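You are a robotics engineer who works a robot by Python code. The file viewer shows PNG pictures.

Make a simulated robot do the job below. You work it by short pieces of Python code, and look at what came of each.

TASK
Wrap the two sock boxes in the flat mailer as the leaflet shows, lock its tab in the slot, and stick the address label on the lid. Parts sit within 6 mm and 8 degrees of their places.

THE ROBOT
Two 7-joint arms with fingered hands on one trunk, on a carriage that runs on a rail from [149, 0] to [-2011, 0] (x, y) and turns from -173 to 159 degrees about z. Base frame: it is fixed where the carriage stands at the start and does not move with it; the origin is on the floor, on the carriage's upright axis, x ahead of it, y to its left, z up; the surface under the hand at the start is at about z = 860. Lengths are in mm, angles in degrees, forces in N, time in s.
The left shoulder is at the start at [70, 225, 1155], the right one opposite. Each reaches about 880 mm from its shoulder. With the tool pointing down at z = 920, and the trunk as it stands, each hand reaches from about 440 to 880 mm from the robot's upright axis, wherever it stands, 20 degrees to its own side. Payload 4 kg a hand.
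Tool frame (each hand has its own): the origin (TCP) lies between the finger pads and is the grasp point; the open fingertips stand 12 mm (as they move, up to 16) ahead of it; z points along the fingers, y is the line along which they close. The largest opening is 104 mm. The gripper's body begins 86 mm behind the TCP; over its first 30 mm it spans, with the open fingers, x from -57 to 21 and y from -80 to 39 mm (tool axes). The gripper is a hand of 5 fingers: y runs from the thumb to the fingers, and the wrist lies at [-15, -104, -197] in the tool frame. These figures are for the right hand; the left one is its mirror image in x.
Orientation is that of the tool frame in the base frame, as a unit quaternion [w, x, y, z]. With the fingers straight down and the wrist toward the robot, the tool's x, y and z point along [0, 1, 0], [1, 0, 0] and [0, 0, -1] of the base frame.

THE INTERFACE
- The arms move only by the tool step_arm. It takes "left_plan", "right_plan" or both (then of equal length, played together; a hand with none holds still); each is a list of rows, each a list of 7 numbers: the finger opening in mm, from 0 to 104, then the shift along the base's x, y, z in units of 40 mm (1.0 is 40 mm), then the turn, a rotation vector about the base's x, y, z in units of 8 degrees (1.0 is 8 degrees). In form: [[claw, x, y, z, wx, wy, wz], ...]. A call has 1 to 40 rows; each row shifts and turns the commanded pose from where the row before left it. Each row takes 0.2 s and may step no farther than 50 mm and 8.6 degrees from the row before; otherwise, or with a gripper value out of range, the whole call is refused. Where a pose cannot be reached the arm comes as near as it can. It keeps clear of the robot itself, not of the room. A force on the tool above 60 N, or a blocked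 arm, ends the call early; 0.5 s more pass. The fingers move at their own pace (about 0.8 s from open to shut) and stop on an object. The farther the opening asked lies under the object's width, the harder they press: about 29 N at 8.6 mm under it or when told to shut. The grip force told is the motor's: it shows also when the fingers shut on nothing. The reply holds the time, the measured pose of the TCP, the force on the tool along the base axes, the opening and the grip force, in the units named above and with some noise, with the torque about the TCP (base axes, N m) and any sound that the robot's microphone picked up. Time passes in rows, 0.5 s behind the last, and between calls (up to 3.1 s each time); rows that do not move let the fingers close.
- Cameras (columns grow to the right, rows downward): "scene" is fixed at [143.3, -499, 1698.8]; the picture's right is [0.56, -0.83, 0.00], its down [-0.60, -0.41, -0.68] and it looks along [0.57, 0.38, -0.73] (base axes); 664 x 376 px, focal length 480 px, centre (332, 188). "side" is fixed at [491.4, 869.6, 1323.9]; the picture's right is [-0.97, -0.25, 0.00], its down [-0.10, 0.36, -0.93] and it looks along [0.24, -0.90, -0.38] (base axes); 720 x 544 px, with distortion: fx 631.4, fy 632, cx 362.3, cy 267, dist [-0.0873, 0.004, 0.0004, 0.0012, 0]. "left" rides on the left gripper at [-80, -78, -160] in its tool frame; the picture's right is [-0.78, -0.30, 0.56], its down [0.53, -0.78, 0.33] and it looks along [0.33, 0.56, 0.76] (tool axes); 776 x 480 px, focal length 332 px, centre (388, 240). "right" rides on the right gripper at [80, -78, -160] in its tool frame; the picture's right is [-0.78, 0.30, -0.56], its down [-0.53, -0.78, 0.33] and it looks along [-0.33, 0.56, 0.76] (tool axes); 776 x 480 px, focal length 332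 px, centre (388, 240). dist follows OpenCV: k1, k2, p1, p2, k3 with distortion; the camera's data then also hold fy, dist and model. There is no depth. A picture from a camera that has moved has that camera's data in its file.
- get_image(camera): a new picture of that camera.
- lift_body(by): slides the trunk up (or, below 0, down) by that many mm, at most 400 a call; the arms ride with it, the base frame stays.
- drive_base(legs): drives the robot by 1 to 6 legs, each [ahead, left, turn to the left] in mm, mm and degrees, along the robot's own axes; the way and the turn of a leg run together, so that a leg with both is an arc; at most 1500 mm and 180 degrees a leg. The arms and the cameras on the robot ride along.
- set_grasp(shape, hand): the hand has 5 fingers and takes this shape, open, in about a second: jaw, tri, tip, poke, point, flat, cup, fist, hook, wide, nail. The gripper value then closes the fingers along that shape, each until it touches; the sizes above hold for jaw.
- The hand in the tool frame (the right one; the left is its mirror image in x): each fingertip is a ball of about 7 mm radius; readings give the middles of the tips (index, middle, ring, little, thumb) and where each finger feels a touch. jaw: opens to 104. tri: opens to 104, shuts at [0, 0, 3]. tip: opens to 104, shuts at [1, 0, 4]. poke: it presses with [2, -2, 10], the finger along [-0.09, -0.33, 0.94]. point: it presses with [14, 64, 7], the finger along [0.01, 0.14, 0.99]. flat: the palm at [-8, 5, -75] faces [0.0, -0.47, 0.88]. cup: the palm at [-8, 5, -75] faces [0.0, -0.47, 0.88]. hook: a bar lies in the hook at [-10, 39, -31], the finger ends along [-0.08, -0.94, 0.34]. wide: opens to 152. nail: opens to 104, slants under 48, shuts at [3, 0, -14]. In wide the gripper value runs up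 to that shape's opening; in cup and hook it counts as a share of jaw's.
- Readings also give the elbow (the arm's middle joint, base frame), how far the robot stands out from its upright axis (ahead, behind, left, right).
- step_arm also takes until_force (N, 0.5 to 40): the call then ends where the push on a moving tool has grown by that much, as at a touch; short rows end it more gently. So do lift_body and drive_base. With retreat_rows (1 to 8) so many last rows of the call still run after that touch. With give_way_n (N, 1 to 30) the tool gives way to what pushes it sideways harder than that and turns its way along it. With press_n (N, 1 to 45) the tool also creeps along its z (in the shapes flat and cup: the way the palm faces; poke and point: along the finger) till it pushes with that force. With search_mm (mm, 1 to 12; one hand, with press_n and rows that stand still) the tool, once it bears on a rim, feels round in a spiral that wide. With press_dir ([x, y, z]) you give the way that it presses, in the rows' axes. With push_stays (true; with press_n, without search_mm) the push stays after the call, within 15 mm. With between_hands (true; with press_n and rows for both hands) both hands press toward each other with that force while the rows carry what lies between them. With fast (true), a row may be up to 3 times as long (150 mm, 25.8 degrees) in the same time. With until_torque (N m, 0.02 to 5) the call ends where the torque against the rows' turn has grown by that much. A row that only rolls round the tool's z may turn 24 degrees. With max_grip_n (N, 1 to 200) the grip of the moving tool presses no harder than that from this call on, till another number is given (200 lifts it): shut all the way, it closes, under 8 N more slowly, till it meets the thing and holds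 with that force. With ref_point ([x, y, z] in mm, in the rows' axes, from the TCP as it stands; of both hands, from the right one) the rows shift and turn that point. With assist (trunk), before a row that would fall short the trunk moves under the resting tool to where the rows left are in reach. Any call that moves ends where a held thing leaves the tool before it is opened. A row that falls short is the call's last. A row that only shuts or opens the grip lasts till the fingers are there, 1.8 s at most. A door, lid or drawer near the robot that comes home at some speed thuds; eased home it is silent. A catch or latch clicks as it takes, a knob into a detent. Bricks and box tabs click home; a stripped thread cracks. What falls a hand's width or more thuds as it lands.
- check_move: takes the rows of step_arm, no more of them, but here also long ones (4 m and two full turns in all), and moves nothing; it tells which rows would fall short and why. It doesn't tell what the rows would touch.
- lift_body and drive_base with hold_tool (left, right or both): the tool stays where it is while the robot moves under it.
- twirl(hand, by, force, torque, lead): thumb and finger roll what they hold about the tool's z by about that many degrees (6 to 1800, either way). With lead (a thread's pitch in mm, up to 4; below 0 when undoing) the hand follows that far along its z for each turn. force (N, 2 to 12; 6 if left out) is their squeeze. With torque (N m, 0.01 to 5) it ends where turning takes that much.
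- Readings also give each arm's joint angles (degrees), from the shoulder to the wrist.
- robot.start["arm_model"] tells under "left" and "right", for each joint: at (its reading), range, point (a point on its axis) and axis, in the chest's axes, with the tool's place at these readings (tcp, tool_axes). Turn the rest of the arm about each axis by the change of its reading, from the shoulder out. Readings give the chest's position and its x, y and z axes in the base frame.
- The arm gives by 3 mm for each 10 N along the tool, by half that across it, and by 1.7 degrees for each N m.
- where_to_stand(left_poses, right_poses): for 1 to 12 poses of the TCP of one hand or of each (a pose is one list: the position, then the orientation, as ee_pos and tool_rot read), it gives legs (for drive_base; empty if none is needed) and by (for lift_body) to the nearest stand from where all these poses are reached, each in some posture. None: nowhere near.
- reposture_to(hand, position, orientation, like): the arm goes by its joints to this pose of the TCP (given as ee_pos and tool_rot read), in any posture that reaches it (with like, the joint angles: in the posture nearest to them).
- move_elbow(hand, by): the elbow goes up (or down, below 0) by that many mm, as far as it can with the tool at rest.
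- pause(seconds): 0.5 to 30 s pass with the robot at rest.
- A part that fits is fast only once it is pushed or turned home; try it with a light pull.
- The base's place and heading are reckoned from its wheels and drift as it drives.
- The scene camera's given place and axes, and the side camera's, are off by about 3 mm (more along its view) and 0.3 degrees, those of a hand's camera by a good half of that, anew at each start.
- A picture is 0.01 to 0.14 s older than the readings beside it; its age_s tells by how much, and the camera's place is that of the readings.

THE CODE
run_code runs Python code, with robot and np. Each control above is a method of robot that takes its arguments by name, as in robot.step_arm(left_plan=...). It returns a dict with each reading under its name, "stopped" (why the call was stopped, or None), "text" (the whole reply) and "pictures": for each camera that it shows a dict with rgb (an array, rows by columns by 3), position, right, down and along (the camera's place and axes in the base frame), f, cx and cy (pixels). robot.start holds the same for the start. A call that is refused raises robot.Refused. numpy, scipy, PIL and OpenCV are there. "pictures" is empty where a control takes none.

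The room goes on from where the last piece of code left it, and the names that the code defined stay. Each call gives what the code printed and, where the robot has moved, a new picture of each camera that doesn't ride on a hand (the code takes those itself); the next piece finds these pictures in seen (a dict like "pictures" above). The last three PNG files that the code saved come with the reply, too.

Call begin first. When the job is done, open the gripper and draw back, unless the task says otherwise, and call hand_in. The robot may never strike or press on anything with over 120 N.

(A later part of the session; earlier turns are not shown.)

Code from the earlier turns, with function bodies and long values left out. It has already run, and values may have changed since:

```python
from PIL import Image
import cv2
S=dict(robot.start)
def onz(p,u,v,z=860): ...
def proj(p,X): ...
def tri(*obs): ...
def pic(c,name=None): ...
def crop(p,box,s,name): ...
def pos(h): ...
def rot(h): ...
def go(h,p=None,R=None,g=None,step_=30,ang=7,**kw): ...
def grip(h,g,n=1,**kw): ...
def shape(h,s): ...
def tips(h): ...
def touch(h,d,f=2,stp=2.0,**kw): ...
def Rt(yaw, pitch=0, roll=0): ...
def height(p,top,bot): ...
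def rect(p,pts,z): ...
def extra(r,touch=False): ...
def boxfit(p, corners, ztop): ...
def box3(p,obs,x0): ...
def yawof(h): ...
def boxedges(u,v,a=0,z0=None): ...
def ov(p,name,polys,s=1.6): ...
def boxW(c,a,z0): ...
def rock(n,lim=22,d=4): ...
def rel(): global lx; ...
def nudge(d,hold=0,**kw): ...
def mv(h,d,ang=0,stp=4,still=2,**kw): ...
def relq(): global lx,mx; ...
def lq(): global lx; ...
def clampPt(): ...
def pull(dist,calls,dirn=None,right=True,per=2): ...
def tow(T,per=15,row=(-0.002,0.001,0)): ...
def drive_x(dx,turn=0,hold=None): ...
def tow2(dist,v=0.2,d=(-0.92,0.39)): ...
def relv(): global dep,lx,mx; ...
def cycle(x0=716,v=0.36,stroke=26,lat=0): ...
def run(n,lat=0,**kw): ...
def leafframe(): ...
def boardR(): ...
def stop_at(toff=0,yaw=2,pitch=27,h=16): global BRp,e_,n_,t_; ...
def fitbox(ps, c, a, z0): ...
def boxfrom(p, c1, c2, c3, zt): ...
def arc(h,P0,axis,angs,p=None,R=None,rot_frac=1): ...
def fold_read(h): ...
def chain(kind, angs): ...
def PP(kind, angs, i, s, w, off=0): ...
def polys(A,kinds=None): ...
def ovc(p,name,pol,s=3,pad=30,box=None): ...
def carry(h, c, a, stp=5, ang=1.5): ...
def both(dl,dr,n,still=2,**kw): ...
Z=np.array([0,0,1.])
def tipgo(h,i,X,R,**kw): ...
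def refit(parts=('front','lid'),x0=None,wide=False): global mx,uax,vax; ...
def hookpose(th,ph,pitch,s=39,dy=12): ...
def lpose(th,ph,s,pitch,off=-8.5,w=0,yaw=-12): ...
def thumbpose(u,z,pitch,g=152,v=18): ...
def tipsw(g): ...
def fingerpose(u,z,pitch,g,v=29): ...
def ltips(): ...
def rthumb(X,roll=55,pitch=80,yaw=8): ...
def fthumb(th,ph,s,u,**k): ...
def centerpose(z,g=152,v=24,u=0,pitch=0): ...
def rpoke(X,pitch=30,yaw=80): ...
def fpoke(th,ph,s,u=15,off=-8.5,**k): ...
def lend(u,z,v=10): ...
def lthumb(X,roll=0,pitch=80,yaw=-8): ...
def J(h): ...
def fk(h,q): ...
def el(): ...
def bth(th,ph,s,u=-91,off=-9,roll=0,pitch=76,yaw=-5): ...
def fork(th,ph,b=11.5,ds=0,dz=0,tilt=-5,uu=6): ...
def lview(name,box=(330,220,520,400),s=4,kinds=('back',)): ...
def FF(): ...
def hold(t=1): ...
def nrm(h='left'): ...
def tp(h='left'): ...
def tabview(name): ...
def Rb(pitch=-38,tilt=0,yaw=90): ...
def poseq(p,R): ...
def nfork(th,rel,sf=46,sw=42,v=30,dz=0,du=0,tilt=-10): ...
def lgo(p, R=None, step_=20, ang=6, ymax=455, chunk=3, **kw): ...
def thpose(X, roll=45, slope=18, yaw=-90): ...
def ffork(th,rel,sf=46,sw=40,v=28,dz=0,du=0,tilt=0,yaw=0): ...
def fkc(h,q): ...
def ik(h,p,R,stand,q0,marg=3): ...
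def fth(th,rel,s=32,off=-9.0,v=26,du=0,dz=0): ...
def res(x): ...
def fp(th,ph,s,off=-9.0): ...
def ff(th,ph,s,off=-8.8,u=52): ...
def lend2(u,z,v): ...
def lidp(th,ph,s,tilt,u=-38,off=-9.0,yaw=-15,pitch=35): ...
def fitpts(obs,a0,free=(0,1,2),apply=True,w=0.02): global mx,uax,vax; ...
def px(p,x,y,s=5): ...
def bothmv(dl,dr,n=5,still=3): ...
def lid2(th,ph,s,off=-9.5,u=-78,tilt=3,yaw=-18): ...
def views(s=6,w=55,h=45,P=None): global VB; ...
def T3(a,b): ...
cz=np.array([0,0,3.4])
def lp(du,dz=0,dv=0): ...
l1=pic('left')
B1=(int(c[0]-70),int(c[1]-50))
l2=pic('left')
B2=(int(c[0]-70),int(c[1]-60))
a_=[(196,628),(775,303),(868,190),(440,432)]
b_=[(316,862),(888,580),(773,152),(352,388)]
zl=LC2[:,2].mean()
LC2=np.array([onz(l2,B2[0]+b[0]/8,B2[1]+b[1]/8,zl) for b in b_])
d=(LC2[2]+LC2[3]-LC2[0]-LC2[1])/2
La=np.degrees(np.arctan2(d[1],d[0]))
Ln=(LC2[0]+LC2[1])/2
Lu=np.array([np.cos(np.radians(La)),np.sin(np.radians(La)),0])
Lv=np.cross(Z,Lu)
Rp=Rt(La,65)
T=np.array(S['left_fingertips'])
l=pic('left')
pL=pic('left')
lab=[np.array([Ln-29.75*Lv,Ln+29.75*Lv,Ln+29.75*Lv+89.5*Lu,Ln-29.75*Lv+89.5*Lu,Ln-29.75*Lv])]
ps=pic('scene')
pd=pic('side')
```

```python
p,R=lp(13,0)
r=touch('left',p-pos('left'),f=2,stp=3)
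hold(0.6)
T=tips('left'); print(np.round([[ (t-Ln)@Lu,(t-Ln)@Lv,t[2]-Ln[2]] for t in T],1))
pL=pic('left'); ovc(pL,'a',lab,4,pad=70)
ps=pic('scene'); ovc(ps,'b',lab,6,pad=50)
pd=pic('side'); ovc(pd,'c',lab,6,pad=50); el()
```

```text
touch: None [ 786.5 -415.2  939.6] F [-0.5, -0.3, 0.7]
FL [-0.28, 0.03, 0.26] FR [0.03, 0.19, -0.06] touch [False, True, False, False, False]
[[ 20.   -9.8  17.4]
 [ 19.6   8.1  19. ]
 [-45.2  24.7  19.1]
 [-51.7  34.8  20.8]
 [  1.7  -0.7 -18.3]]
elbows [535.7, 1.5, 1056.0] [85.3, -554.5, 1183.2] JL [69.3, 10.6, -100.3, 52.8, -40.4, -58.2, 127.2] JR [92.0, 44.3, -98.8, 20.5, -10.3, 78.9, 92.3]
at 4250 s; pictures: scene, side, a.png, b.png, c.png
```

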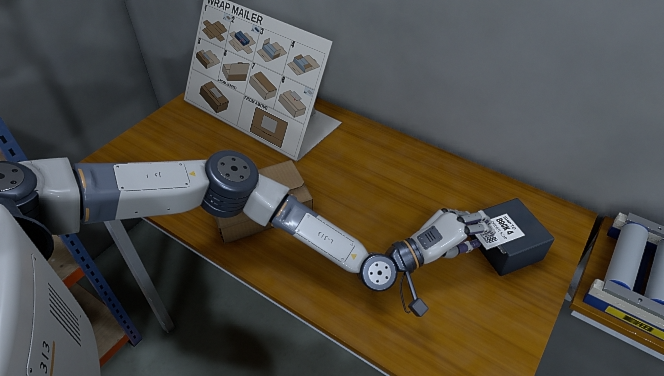

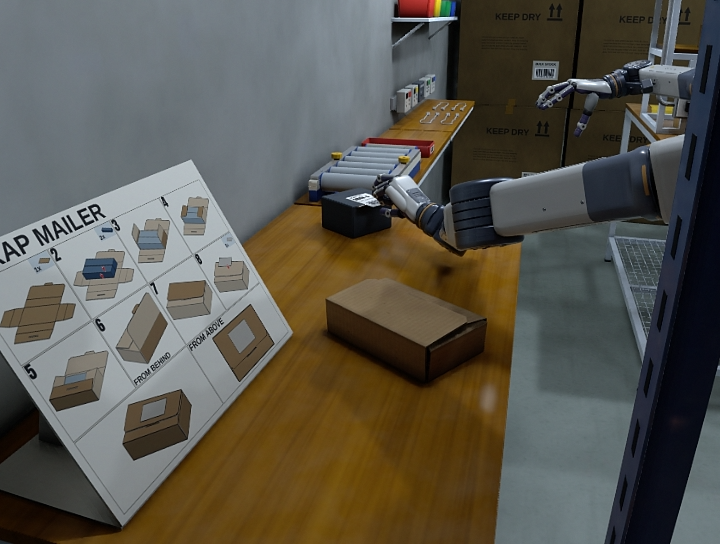

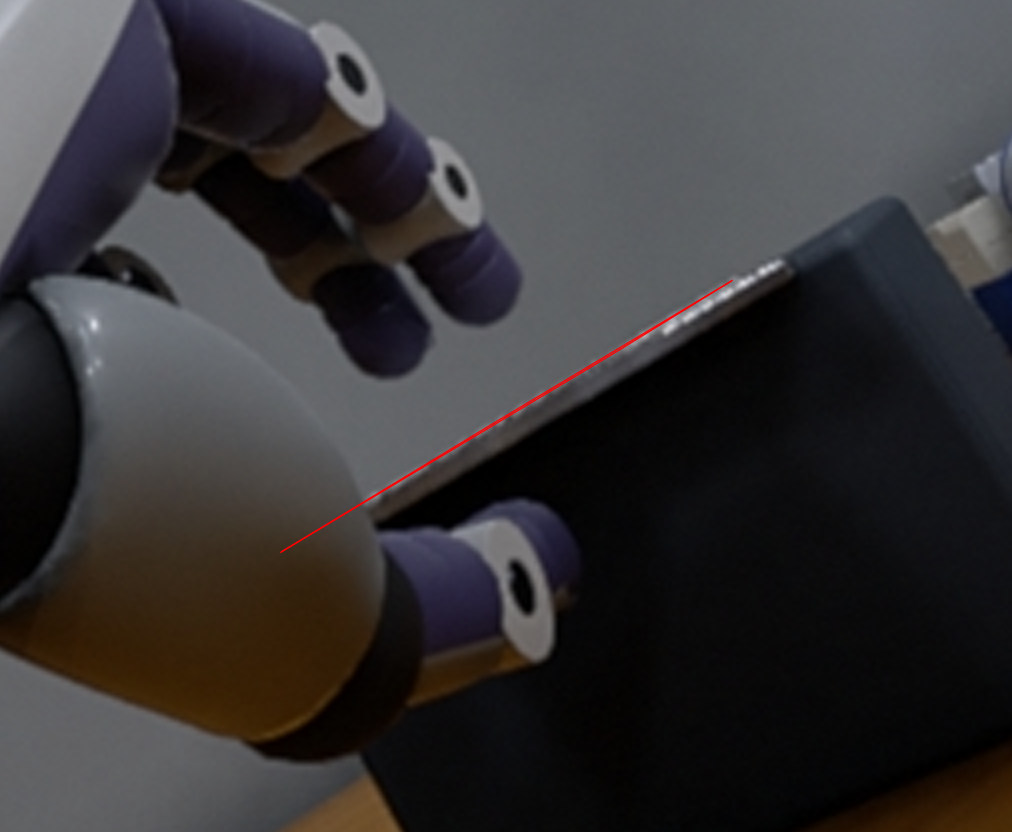

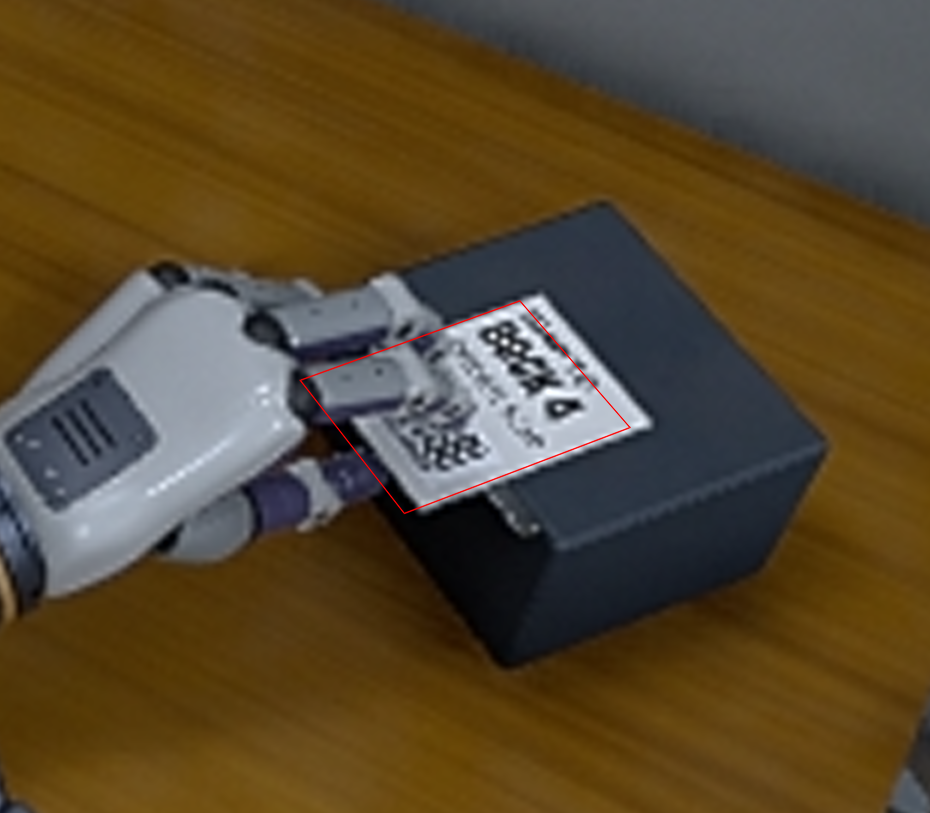

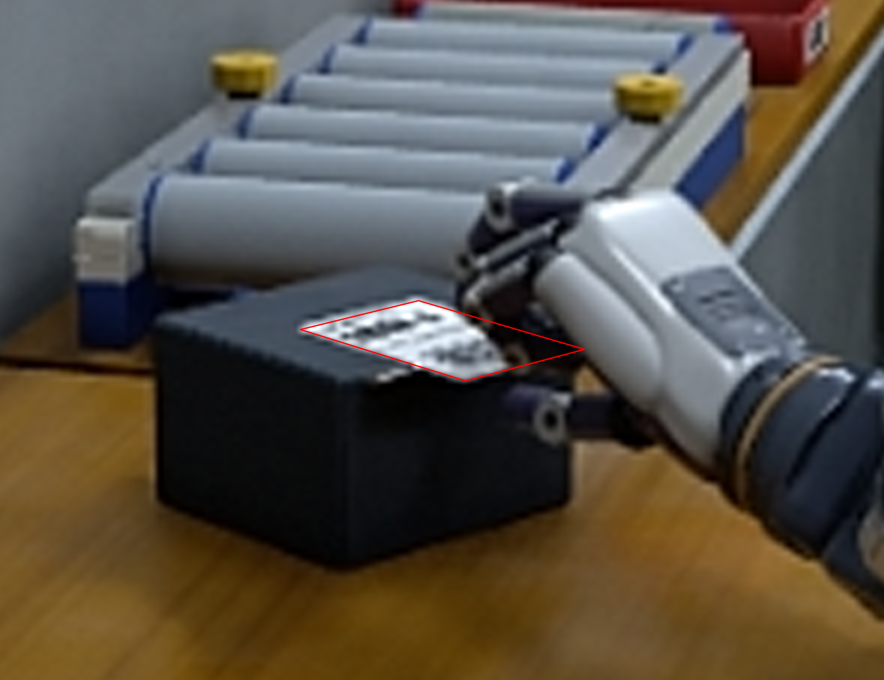

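```python
r=mv('left',1.5*Lu-0.5*Z,still=2)
r=grip('left',12,2,max_grip_n=12); 
T=tips('left'); print(np.round([[ (t-Ln)@Lu,(t-Ln)@Lv,t[2]-Ln[2]] for t in T],1))
r=grip('left',0,5,max_grip_n=12); print(r['text'][:900])
hold(0.6)
T=tips('left'); print(np.round([[ (t-Ln)@Lu,(t-Ln)@Lv,t[2]-Ln[2]] for t in T],1),S['left_finger_gap'],S['left_finger_force'])
pL=pic('left'); ovc(pL,'a',lab,4,pad=70)
ps=pic('scene'); ovc(ps,'b',lab,6,pad=50)
pd=pic('side'); ovc(pd,'c',lab,6,pad=50); el()
```

```text
[ 787.6 -416.7  938.6] [0.22, -0.17, -0.02] [0.0, -0.02, 0.01]
[[ 19.1  -8.2  11.6]
 [ 19.    8.5  10.9]
 [-43.   24.5  18.2]
 [-49.6  34.6  19.9]
 [  6.9  -0.4 -13. ]]
time_s: 4256.8
left_ee_pos: [788.1, -416.3, 939.0]
left_tool_rot: [0.472, 0.74, 0.403, 0.258]
left_wrist_force: [-1.0, -1.5, 0.0]
left_mean force: [-0.26, -0.75, 0.57]
left_wrist_torque: [-0.05, -0.13, 0.01]
left_finger_gap: 0.7
left_finger_force: 12.4
left_shape: tri
left_fingertips: [[-7.5, 5.4, 2.3], [8.7, 5.8, 3.4], [25.2, -4.7, -65.9], [37.3, -4.4, -70.3], [-0.6, -7.1, 1.5]]
left_touch: [[-8.7, 1.7, 5.5], [7.3, 2.2, 9.5], -, -, [-0.7, -2.9, -3.0]]
left_joint angles: [69.1, 10.3, -100.4, 51.8, -41.1, -57.9, 128.0]
left_elbow: [536.6, 4.1, 1056.1]
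right_ee_pos: [417.7, -755.3, 1080.6]
right_tool_rot: [0.173, 0.546, 0.781, 0.249]
right_wrist_force: [0.3, -0.3, -0.4]
right_mean force: [0.02, 0.02, 0.03]
right_wrist_torque: [0.0, 0.04, -0.02]
right_finger_gap: 96.7
right_finger_force: 0.0
right_shape: jaw
right_fingertips: [[6.1, 57.6, 3.0], [-10.7, 59.7, 4.1], [-28.3, 59.1, 0.2], [-43.1
FL [-2.57, -1.89, -0.04] FR [-0.25, 0.19, -0.33] touch [True, True, False, False, True]
[[ 15.4  -8.9   4.7]
 [ 16.4   8.2   4.8]
 [-50.9  24.5  24.5]
 [-54.8  36.6  26.7]
 [  9.3  -1.1  -6.1]] 0.7 11.8
elbows [538.7, 0.3, 1056.8] [85.3, -554.5, 1183.2] JL [69.1, 10.3, -100.4, 51.8, -41.1, -57.9, 128.0] JR [92.0, 44.3, -98.8, 20.5, -10.3, 78.8, 92.3]
at 4262 s; pictures: scene, side, a.png, b.png, c.png
```

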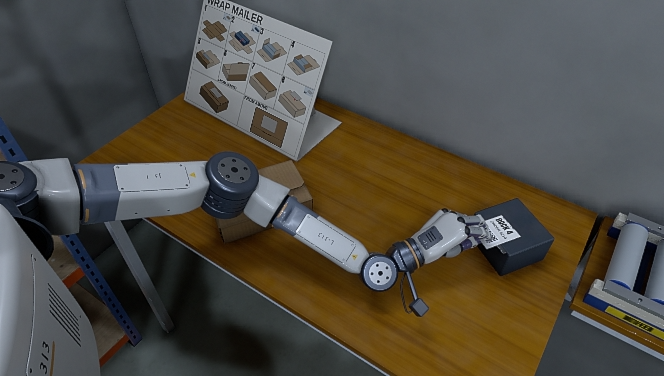

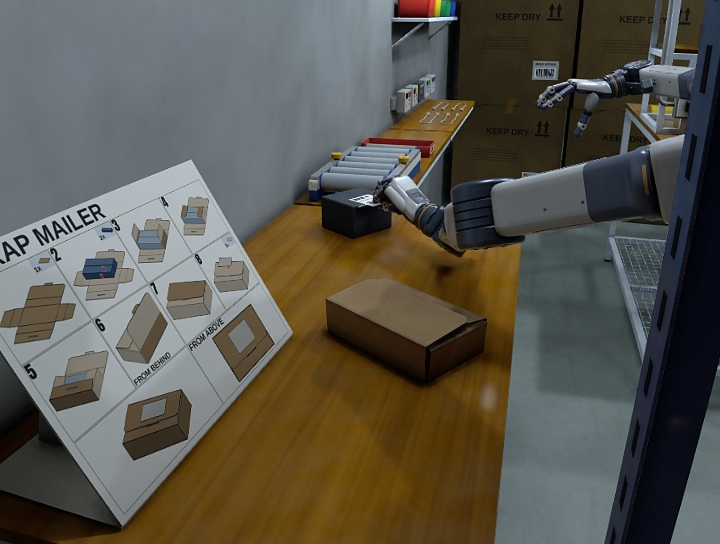

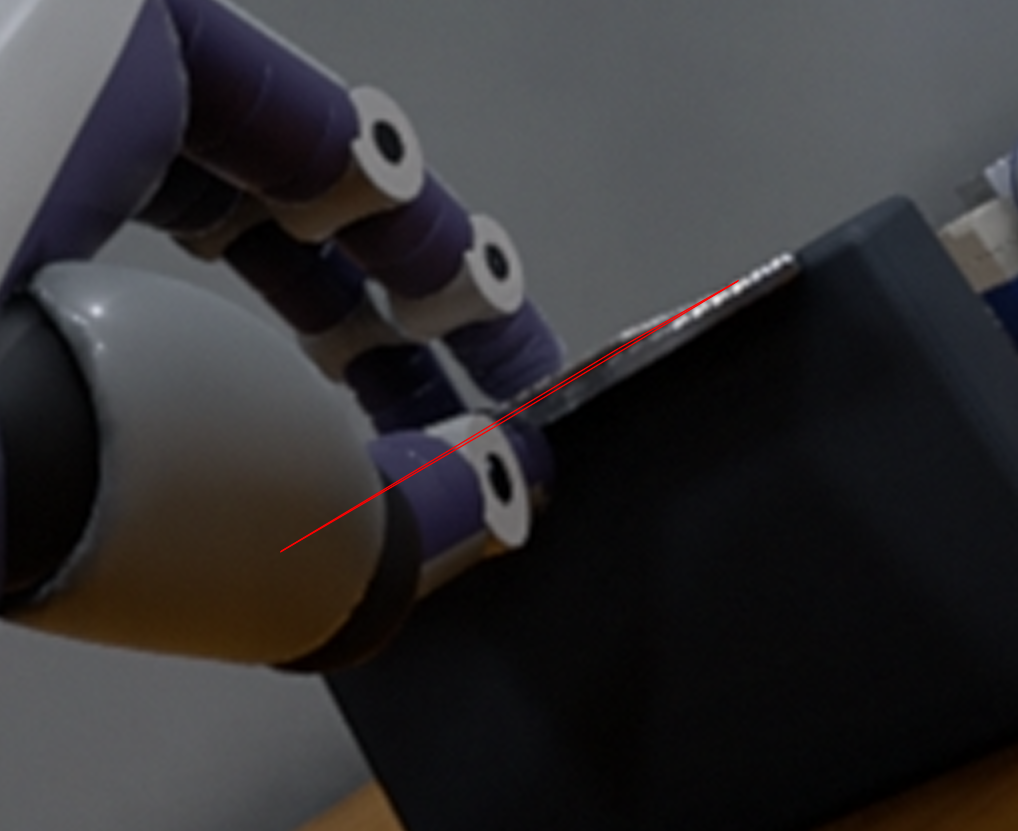

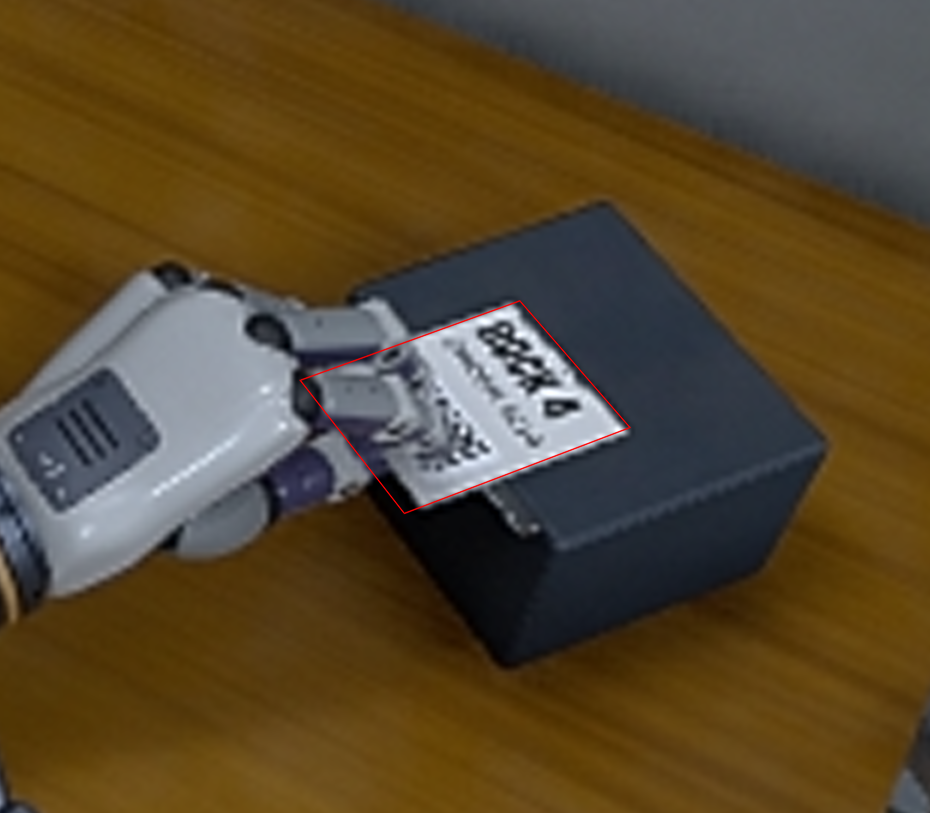

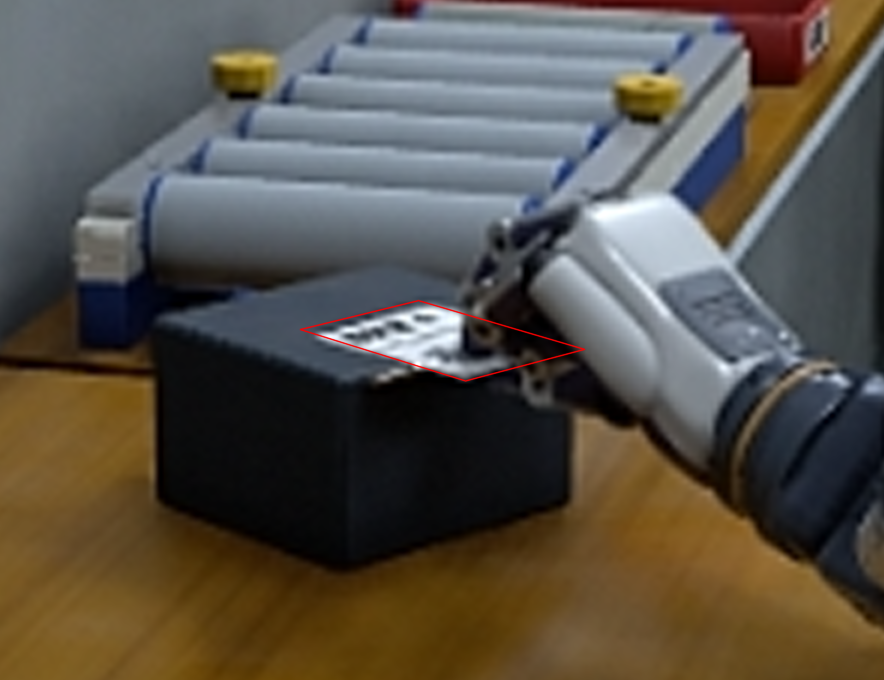

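```python
for k in range(3):
    r=mv('left',2.5*Z-1.0*Lu,stp=1.5,still=2,max_grip_n=12)
    print(r['stopped'],S.get('heard') if 'heard' in r else None,S['left_finger_gap'],S['left_finger_force'],r.get('left_touch'))
    if np.linalg.norm(S['left_mean force'])>6: break
pL=pic('left'); ovc(pL,'a',lab,4,pad=70)
ps=pic('scene'); ovc(ps,'b',lab,6,pad=50)
pd=pic('side'); ovc(pd,'c',lab,6,pad=50); el()
```

```text
[ 787.3 -416.   941.7] [0.45, 0.02, 1.07] [-0.05, -0.06, 0.02]
None None 0.8 12.5 [[-9.1, 0.7, 4.4], [8.3, 1.6, 7.8], None, None, [0.8, -1.9, -2.2]]
[ 787.4 -414.4  941.5] [0.13, -0.4, 0.87] [0.0, -0.06, 0.01]
None None 0.8 12.4 [[-8.9, 1.3, 4.6], [7.9, 1.9, 7.1], None, None, [0.7, -1.7, -1.4]]
[ 787.1 -414.2  944.3] [0.47, 0.26, -0.02] [-0.03, -0.04, -0.02]
None None 0.8 12.2 [[-8.6, 1.1, 4.7], [8.9, 0.8, 6.8], None, None, [-0.3, -0.8, 1.3]]
elbows [537.5, 9.1, 1060.7] [85.3, -554.5, 1183.2] JL [69.6, 11.3, -99.8, 54.2, -40.3, -58.5, 126.2] JR [92.0, 44.3, -98.8, 20.5, -10.3, 78.9, 92.3]
at 4272 s; pictures: scene, side, a.png, b.png, c.png
```

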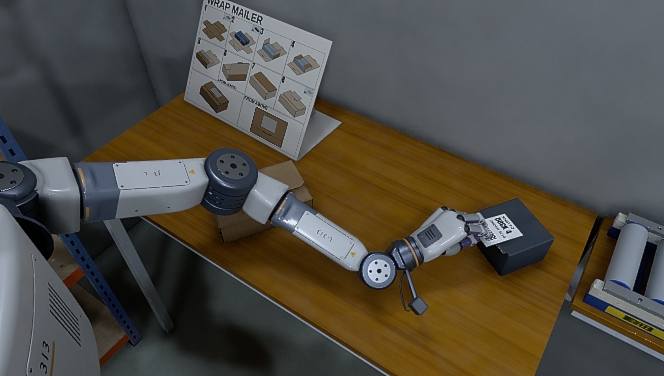

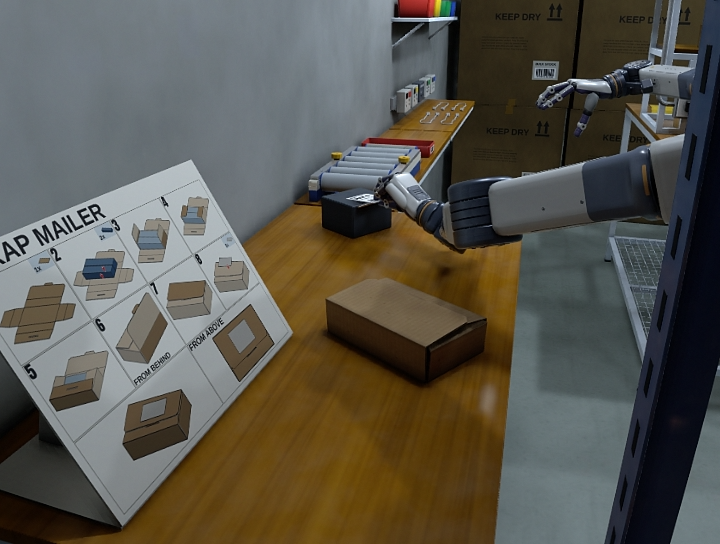

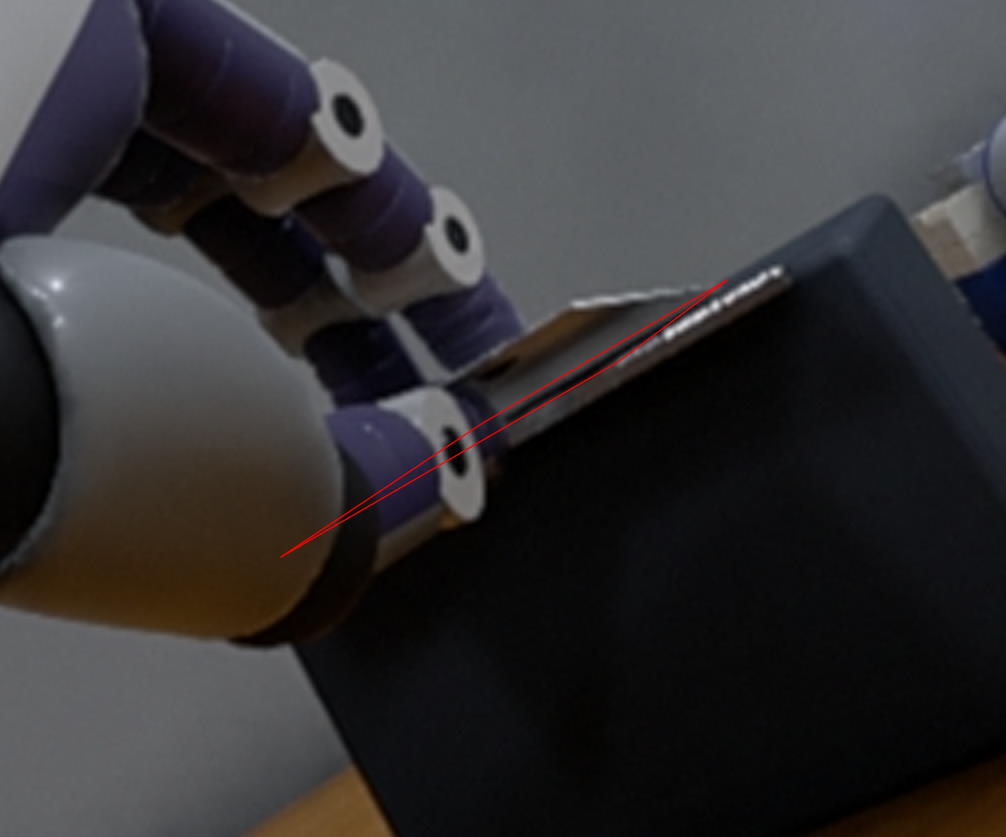

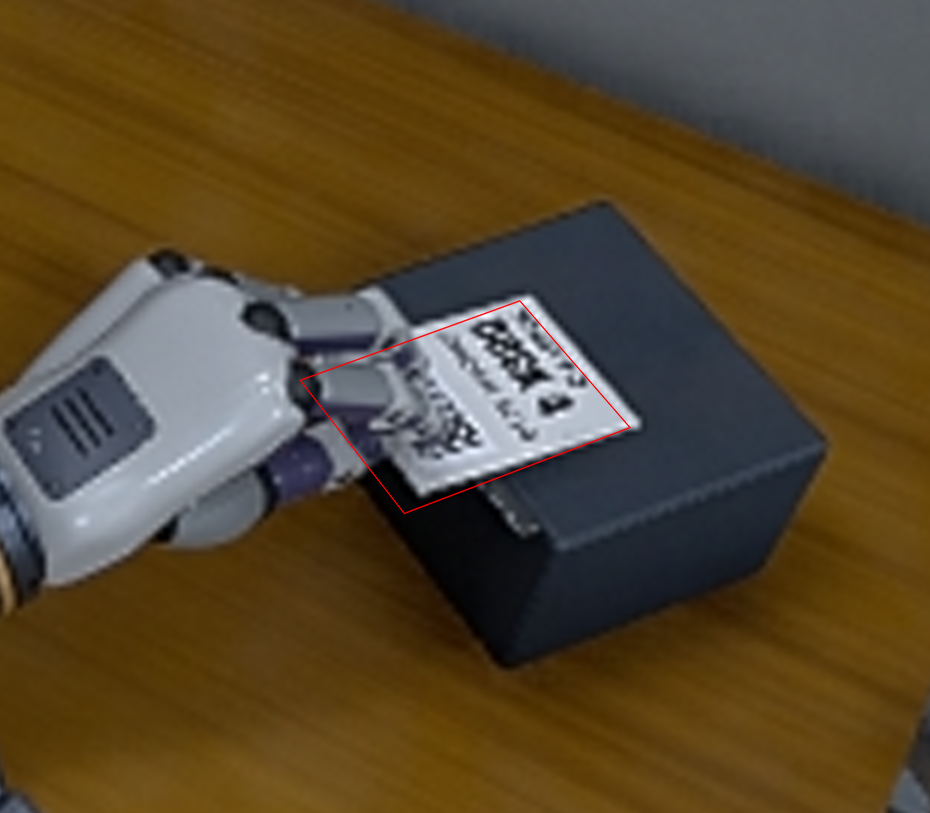

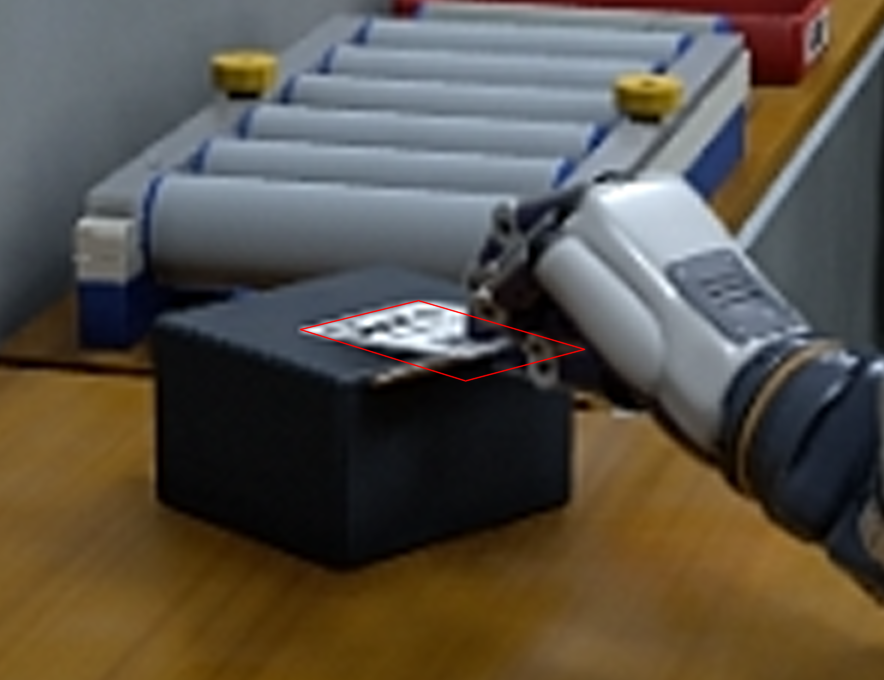

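```python
for k in range(4):
    r=mv('left',6*Z-1.5*Lu,stp=2,still=2,max_grip_n=12)
    print(r['stopped'],r.get('heard'),S['left_finger_gap'],S['left_finger_force'],r.get('left_touch'))
    if np.linalg.norm(S['left_mean force'])>4: break
pL=pic('left'); ovc(pL,'a',lab,4,pad=70)
ps=pic('scene'); ovc(ps,'b',lab,6,pad=50)
pd=pic('side'); ovc(pd,'c',lab,6,pad=50); el()
```

```text
[ 785.2 -412.9  950.3] [-0.14, -0.12, 0.41] [0.02, -0.04, -0.07]
None None 0.3 12.0 [[-7.9, 0.0, 5.0], [8.3, 0.9, 4.8], None, None, [1.6, -1.1, 0.9]]
[ 785.  -413.5  956.8] [0.07, 0.03, -0.1] [0.0, 0.0, -0.01]
None None 0.3 12.0 [[-7.5, 0.0, 4.4], [9.4, 0.2, 4.3], None, None, [1.3, -1.6, 1.1]]
[ 782.7 -411.7  962.6] [0.1, -0.17, -0.04] [0.02, -0.05, -0.03]
None None 0.3 11.7 [[-7.9, 0.8, 4.3], [9.4, -0.3, 3.9], None, None, [1.2, 0.0, 0.1]]
[ 783.6 -411.7  969.9] [0.06, 0.12, 0.5] [-0.02, -0.04, 0.02]
None None 0.3 11.7 [[-8.3, 1.0, 3.7], [9.0, 0.9, 2.5], None, None, [1.0, 0.0, 1.9]]
elbows [550.7, 21.6, 1069.2] [85.3, -554.5, 1183.2] JL [71.2, 13.8, -98.1, 59.9, -38.1, -59.3, 121.9] JR [92.0, 44.3, -98.8, 20.5, -10.3, 78.8, 92.3]
at 4284 s; pictures: scene, side, a.png, b.png, c.png
```

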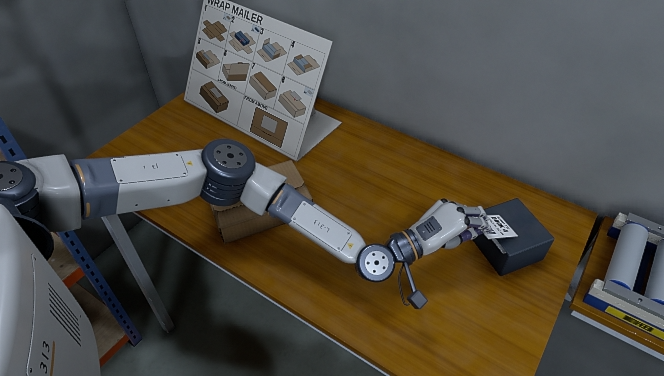

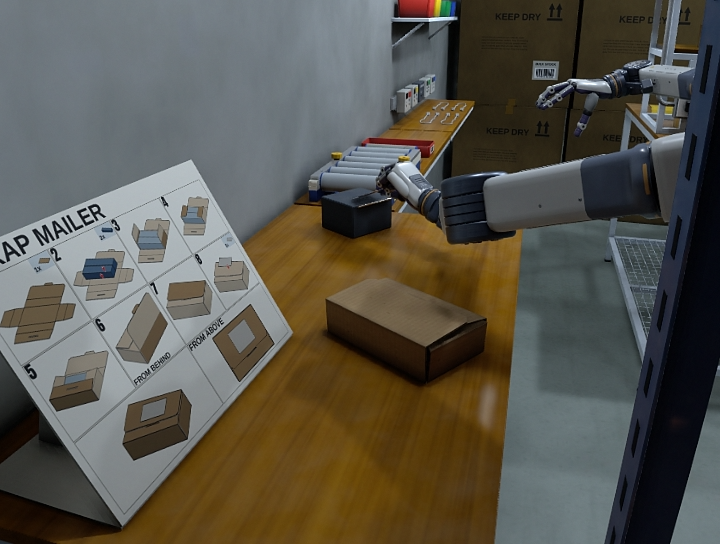

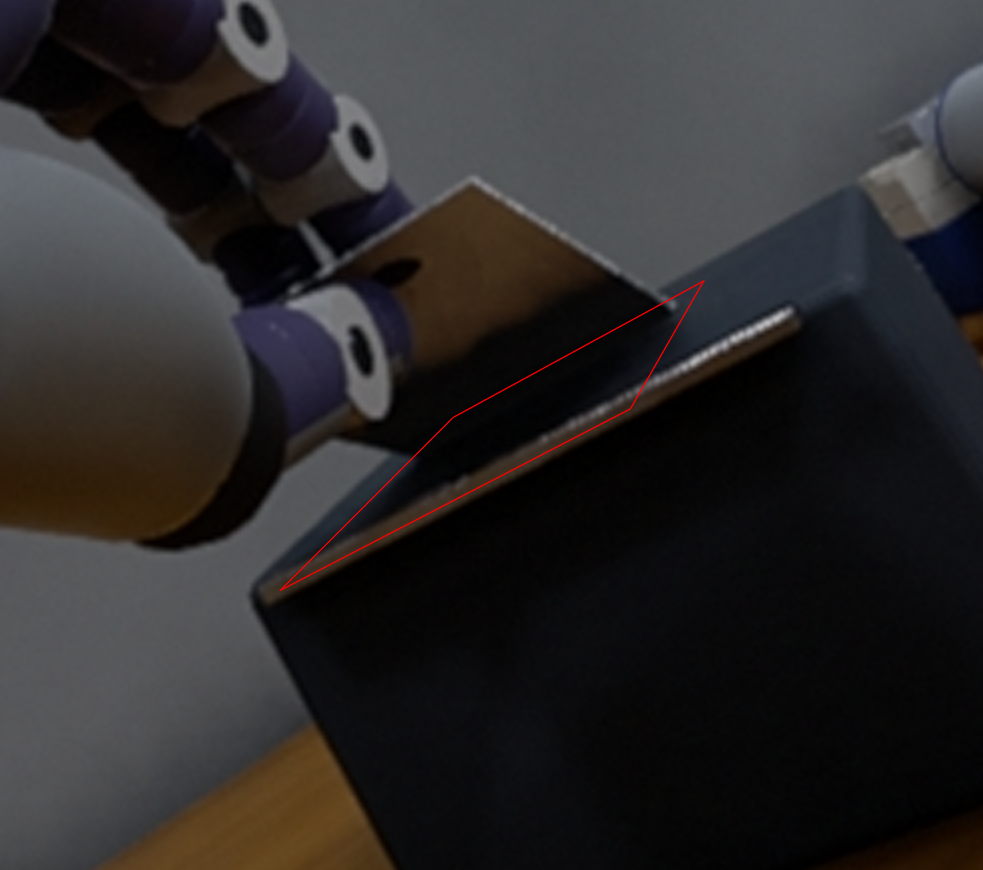

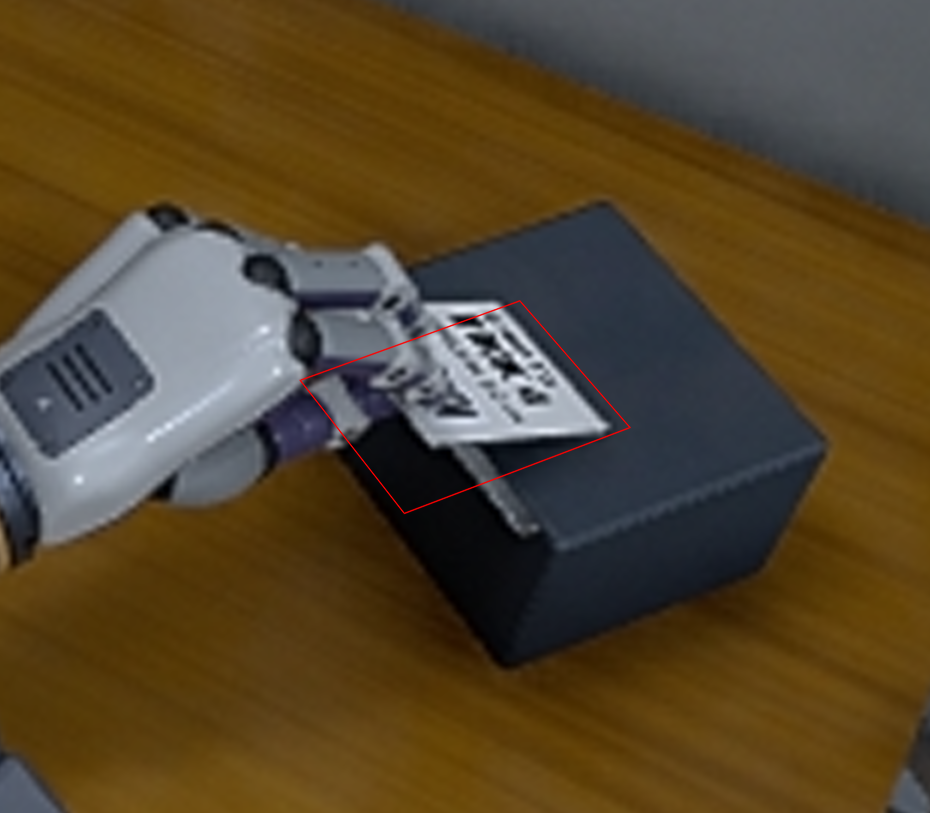

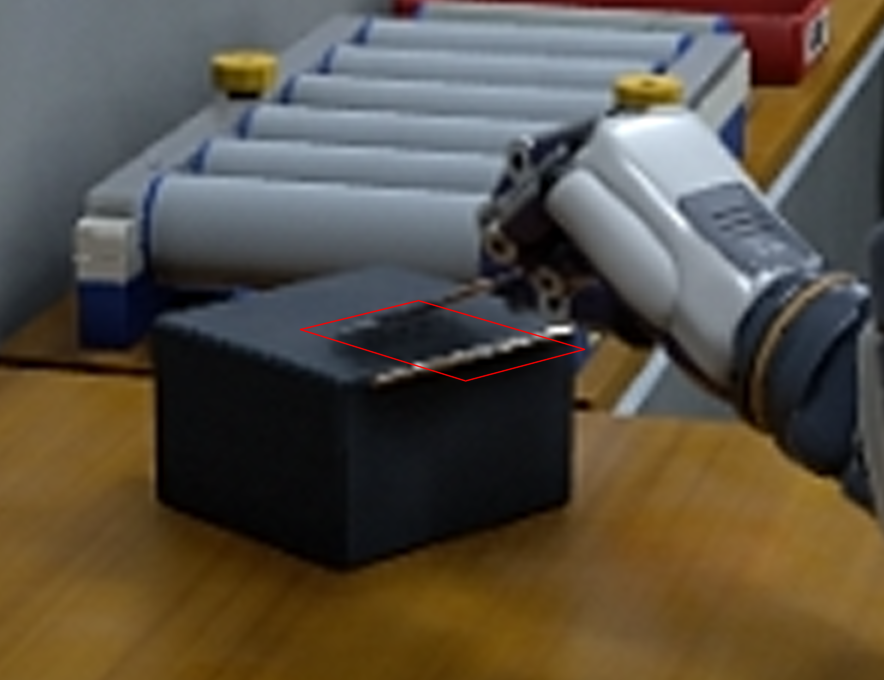

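```python
r=mv('left',70*Z-15*Lu,stp=7,still=3,max_grip_n=12)
print(r['stopped'],r.get('heard'),S['left_finger_gap'],S['left_finger_force'],r.get('left_touch'))
pL=pic('left','a'); pR=pic('right','b'); ps=pic('scene'); 
def labpoly(P,Rm): 
    return [np.array([P+Rm@np.array(c) for c in [(-29.75,0,-11),(29.75,0,-11),(29.75,0,78.5),(-29.75,0,78.5),(-29.75,0,-11)]])]
lb=labpoly(pos('left')+rot('left')@np.array([0,-0.5,2]),rot('left'))
ovc(ps,'c',lb,6,pad=40); ovc(pL,'a',lb,4,pad=50); el()
```

```text
[ 769.4 -403.1 1038.5] [0.08, -0.09, 0.21] [-0.02, 0.01, 0.01]
None None 0.1 12.2 [[-8.4, -0.7, 3.1], [6.6, 0.5, 4.0], None, None, [0.4, -1.3, 2.5]]
elbows [571.6, 39.5, 1107.1] [88.8, -555.6, 1183.1] JL [77.2, 18.9, -96.4, 72.5, -30.3, -62.1, 112.6] JR [91.8, 44.3, -98.8, 20.5, -10.2, 78.8, 92.2]
at 4290 s; pictures: scene, side, b.png, c.png, a.png
```

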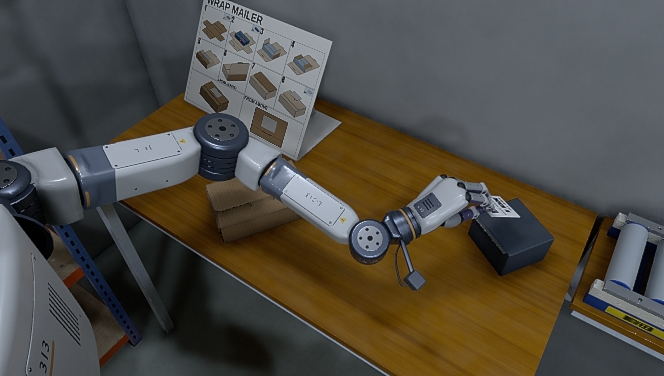

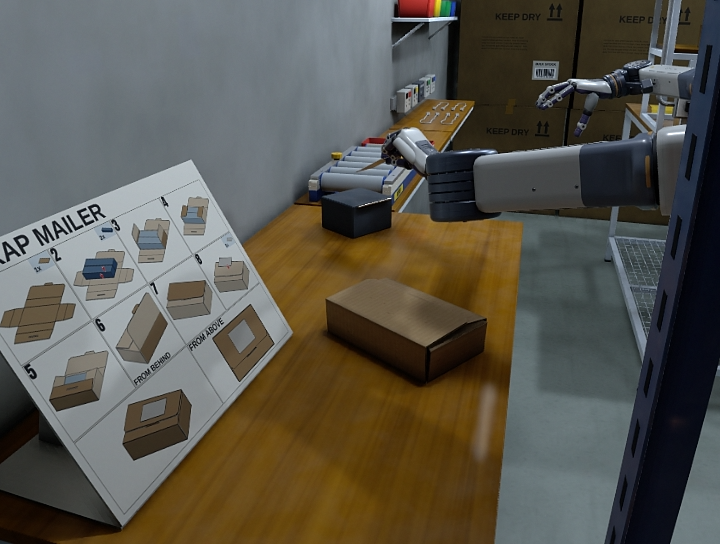

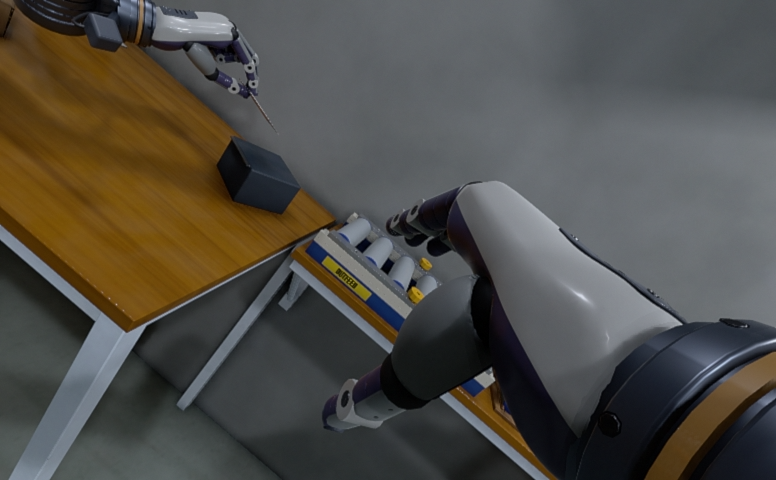

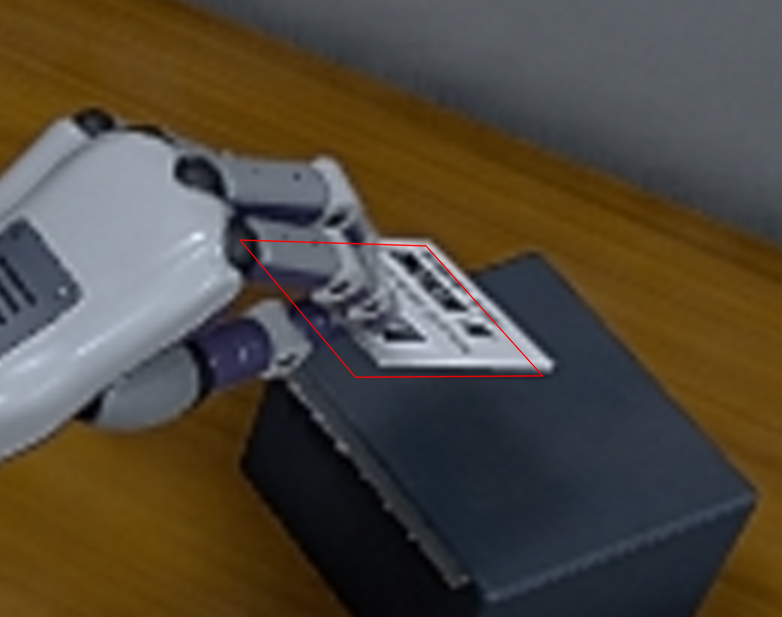

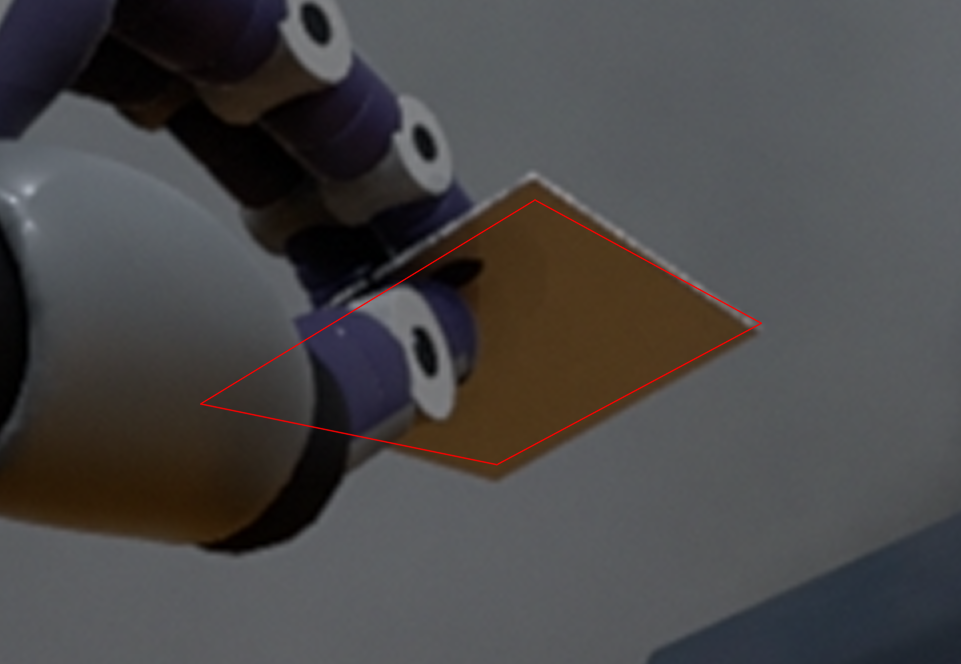

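```python
def grid(p,box,s,name,stp=10):
    im=Image.fromarray(p['rgb']).crop(box); im=np.array(im.resize((int(im.width*s),int(im.height*s)),Image.BICUBIC))
    im=np.clip(im.astype(float)*1.6,0,255).astype(np.uint8)
    for u in range((box[0]//stp+1)*stp,box[2],stp):
        x=int((u-box[0])*s); cv2.line(im,(x,0),(x,8),(255,255,0),1); cv2.putText(im,str(u),(x-12,20),0,0.35,(255,255,0),1)
    for v in range((box[1]//stp+1)*stp,box[3],stp):
        y=int((v-box[1])*s); cv2.line(im,(0,y),(8,y),(255,255,0),1); cv2.putText(im,str(v),(10,y+4),0,0.35,(255,255,0),1)
    Image.fromarray(im).save(name+'.png')
print(proj(pL,lb[0]),proj(pR,lb[0]),proj(ps,lb[0]))
grid(pL,(360,250,520,360),7,'a'); grid(pR,(220,60,300,140),10,'b'); grid(ps,(460,180,530,230),14,'c')
```

```text
[[430.  275.5]
 [346.4 326.5]
 [420.5 341.7]
 [486.6 306.3]
 [430.  275.5]] [[248.5  93.8]
 [237.   77.5]
 [267.8 119.1]
 [279.4 135.4]
 [248.5  93.8]] [[487.3 218.9]
 [468.1 196. ]
 [499.  197. ]
 [518.4 218.6]
 [487.3 218.9]]
at 4290 s; pictures: a.png, b.png, c.png
```

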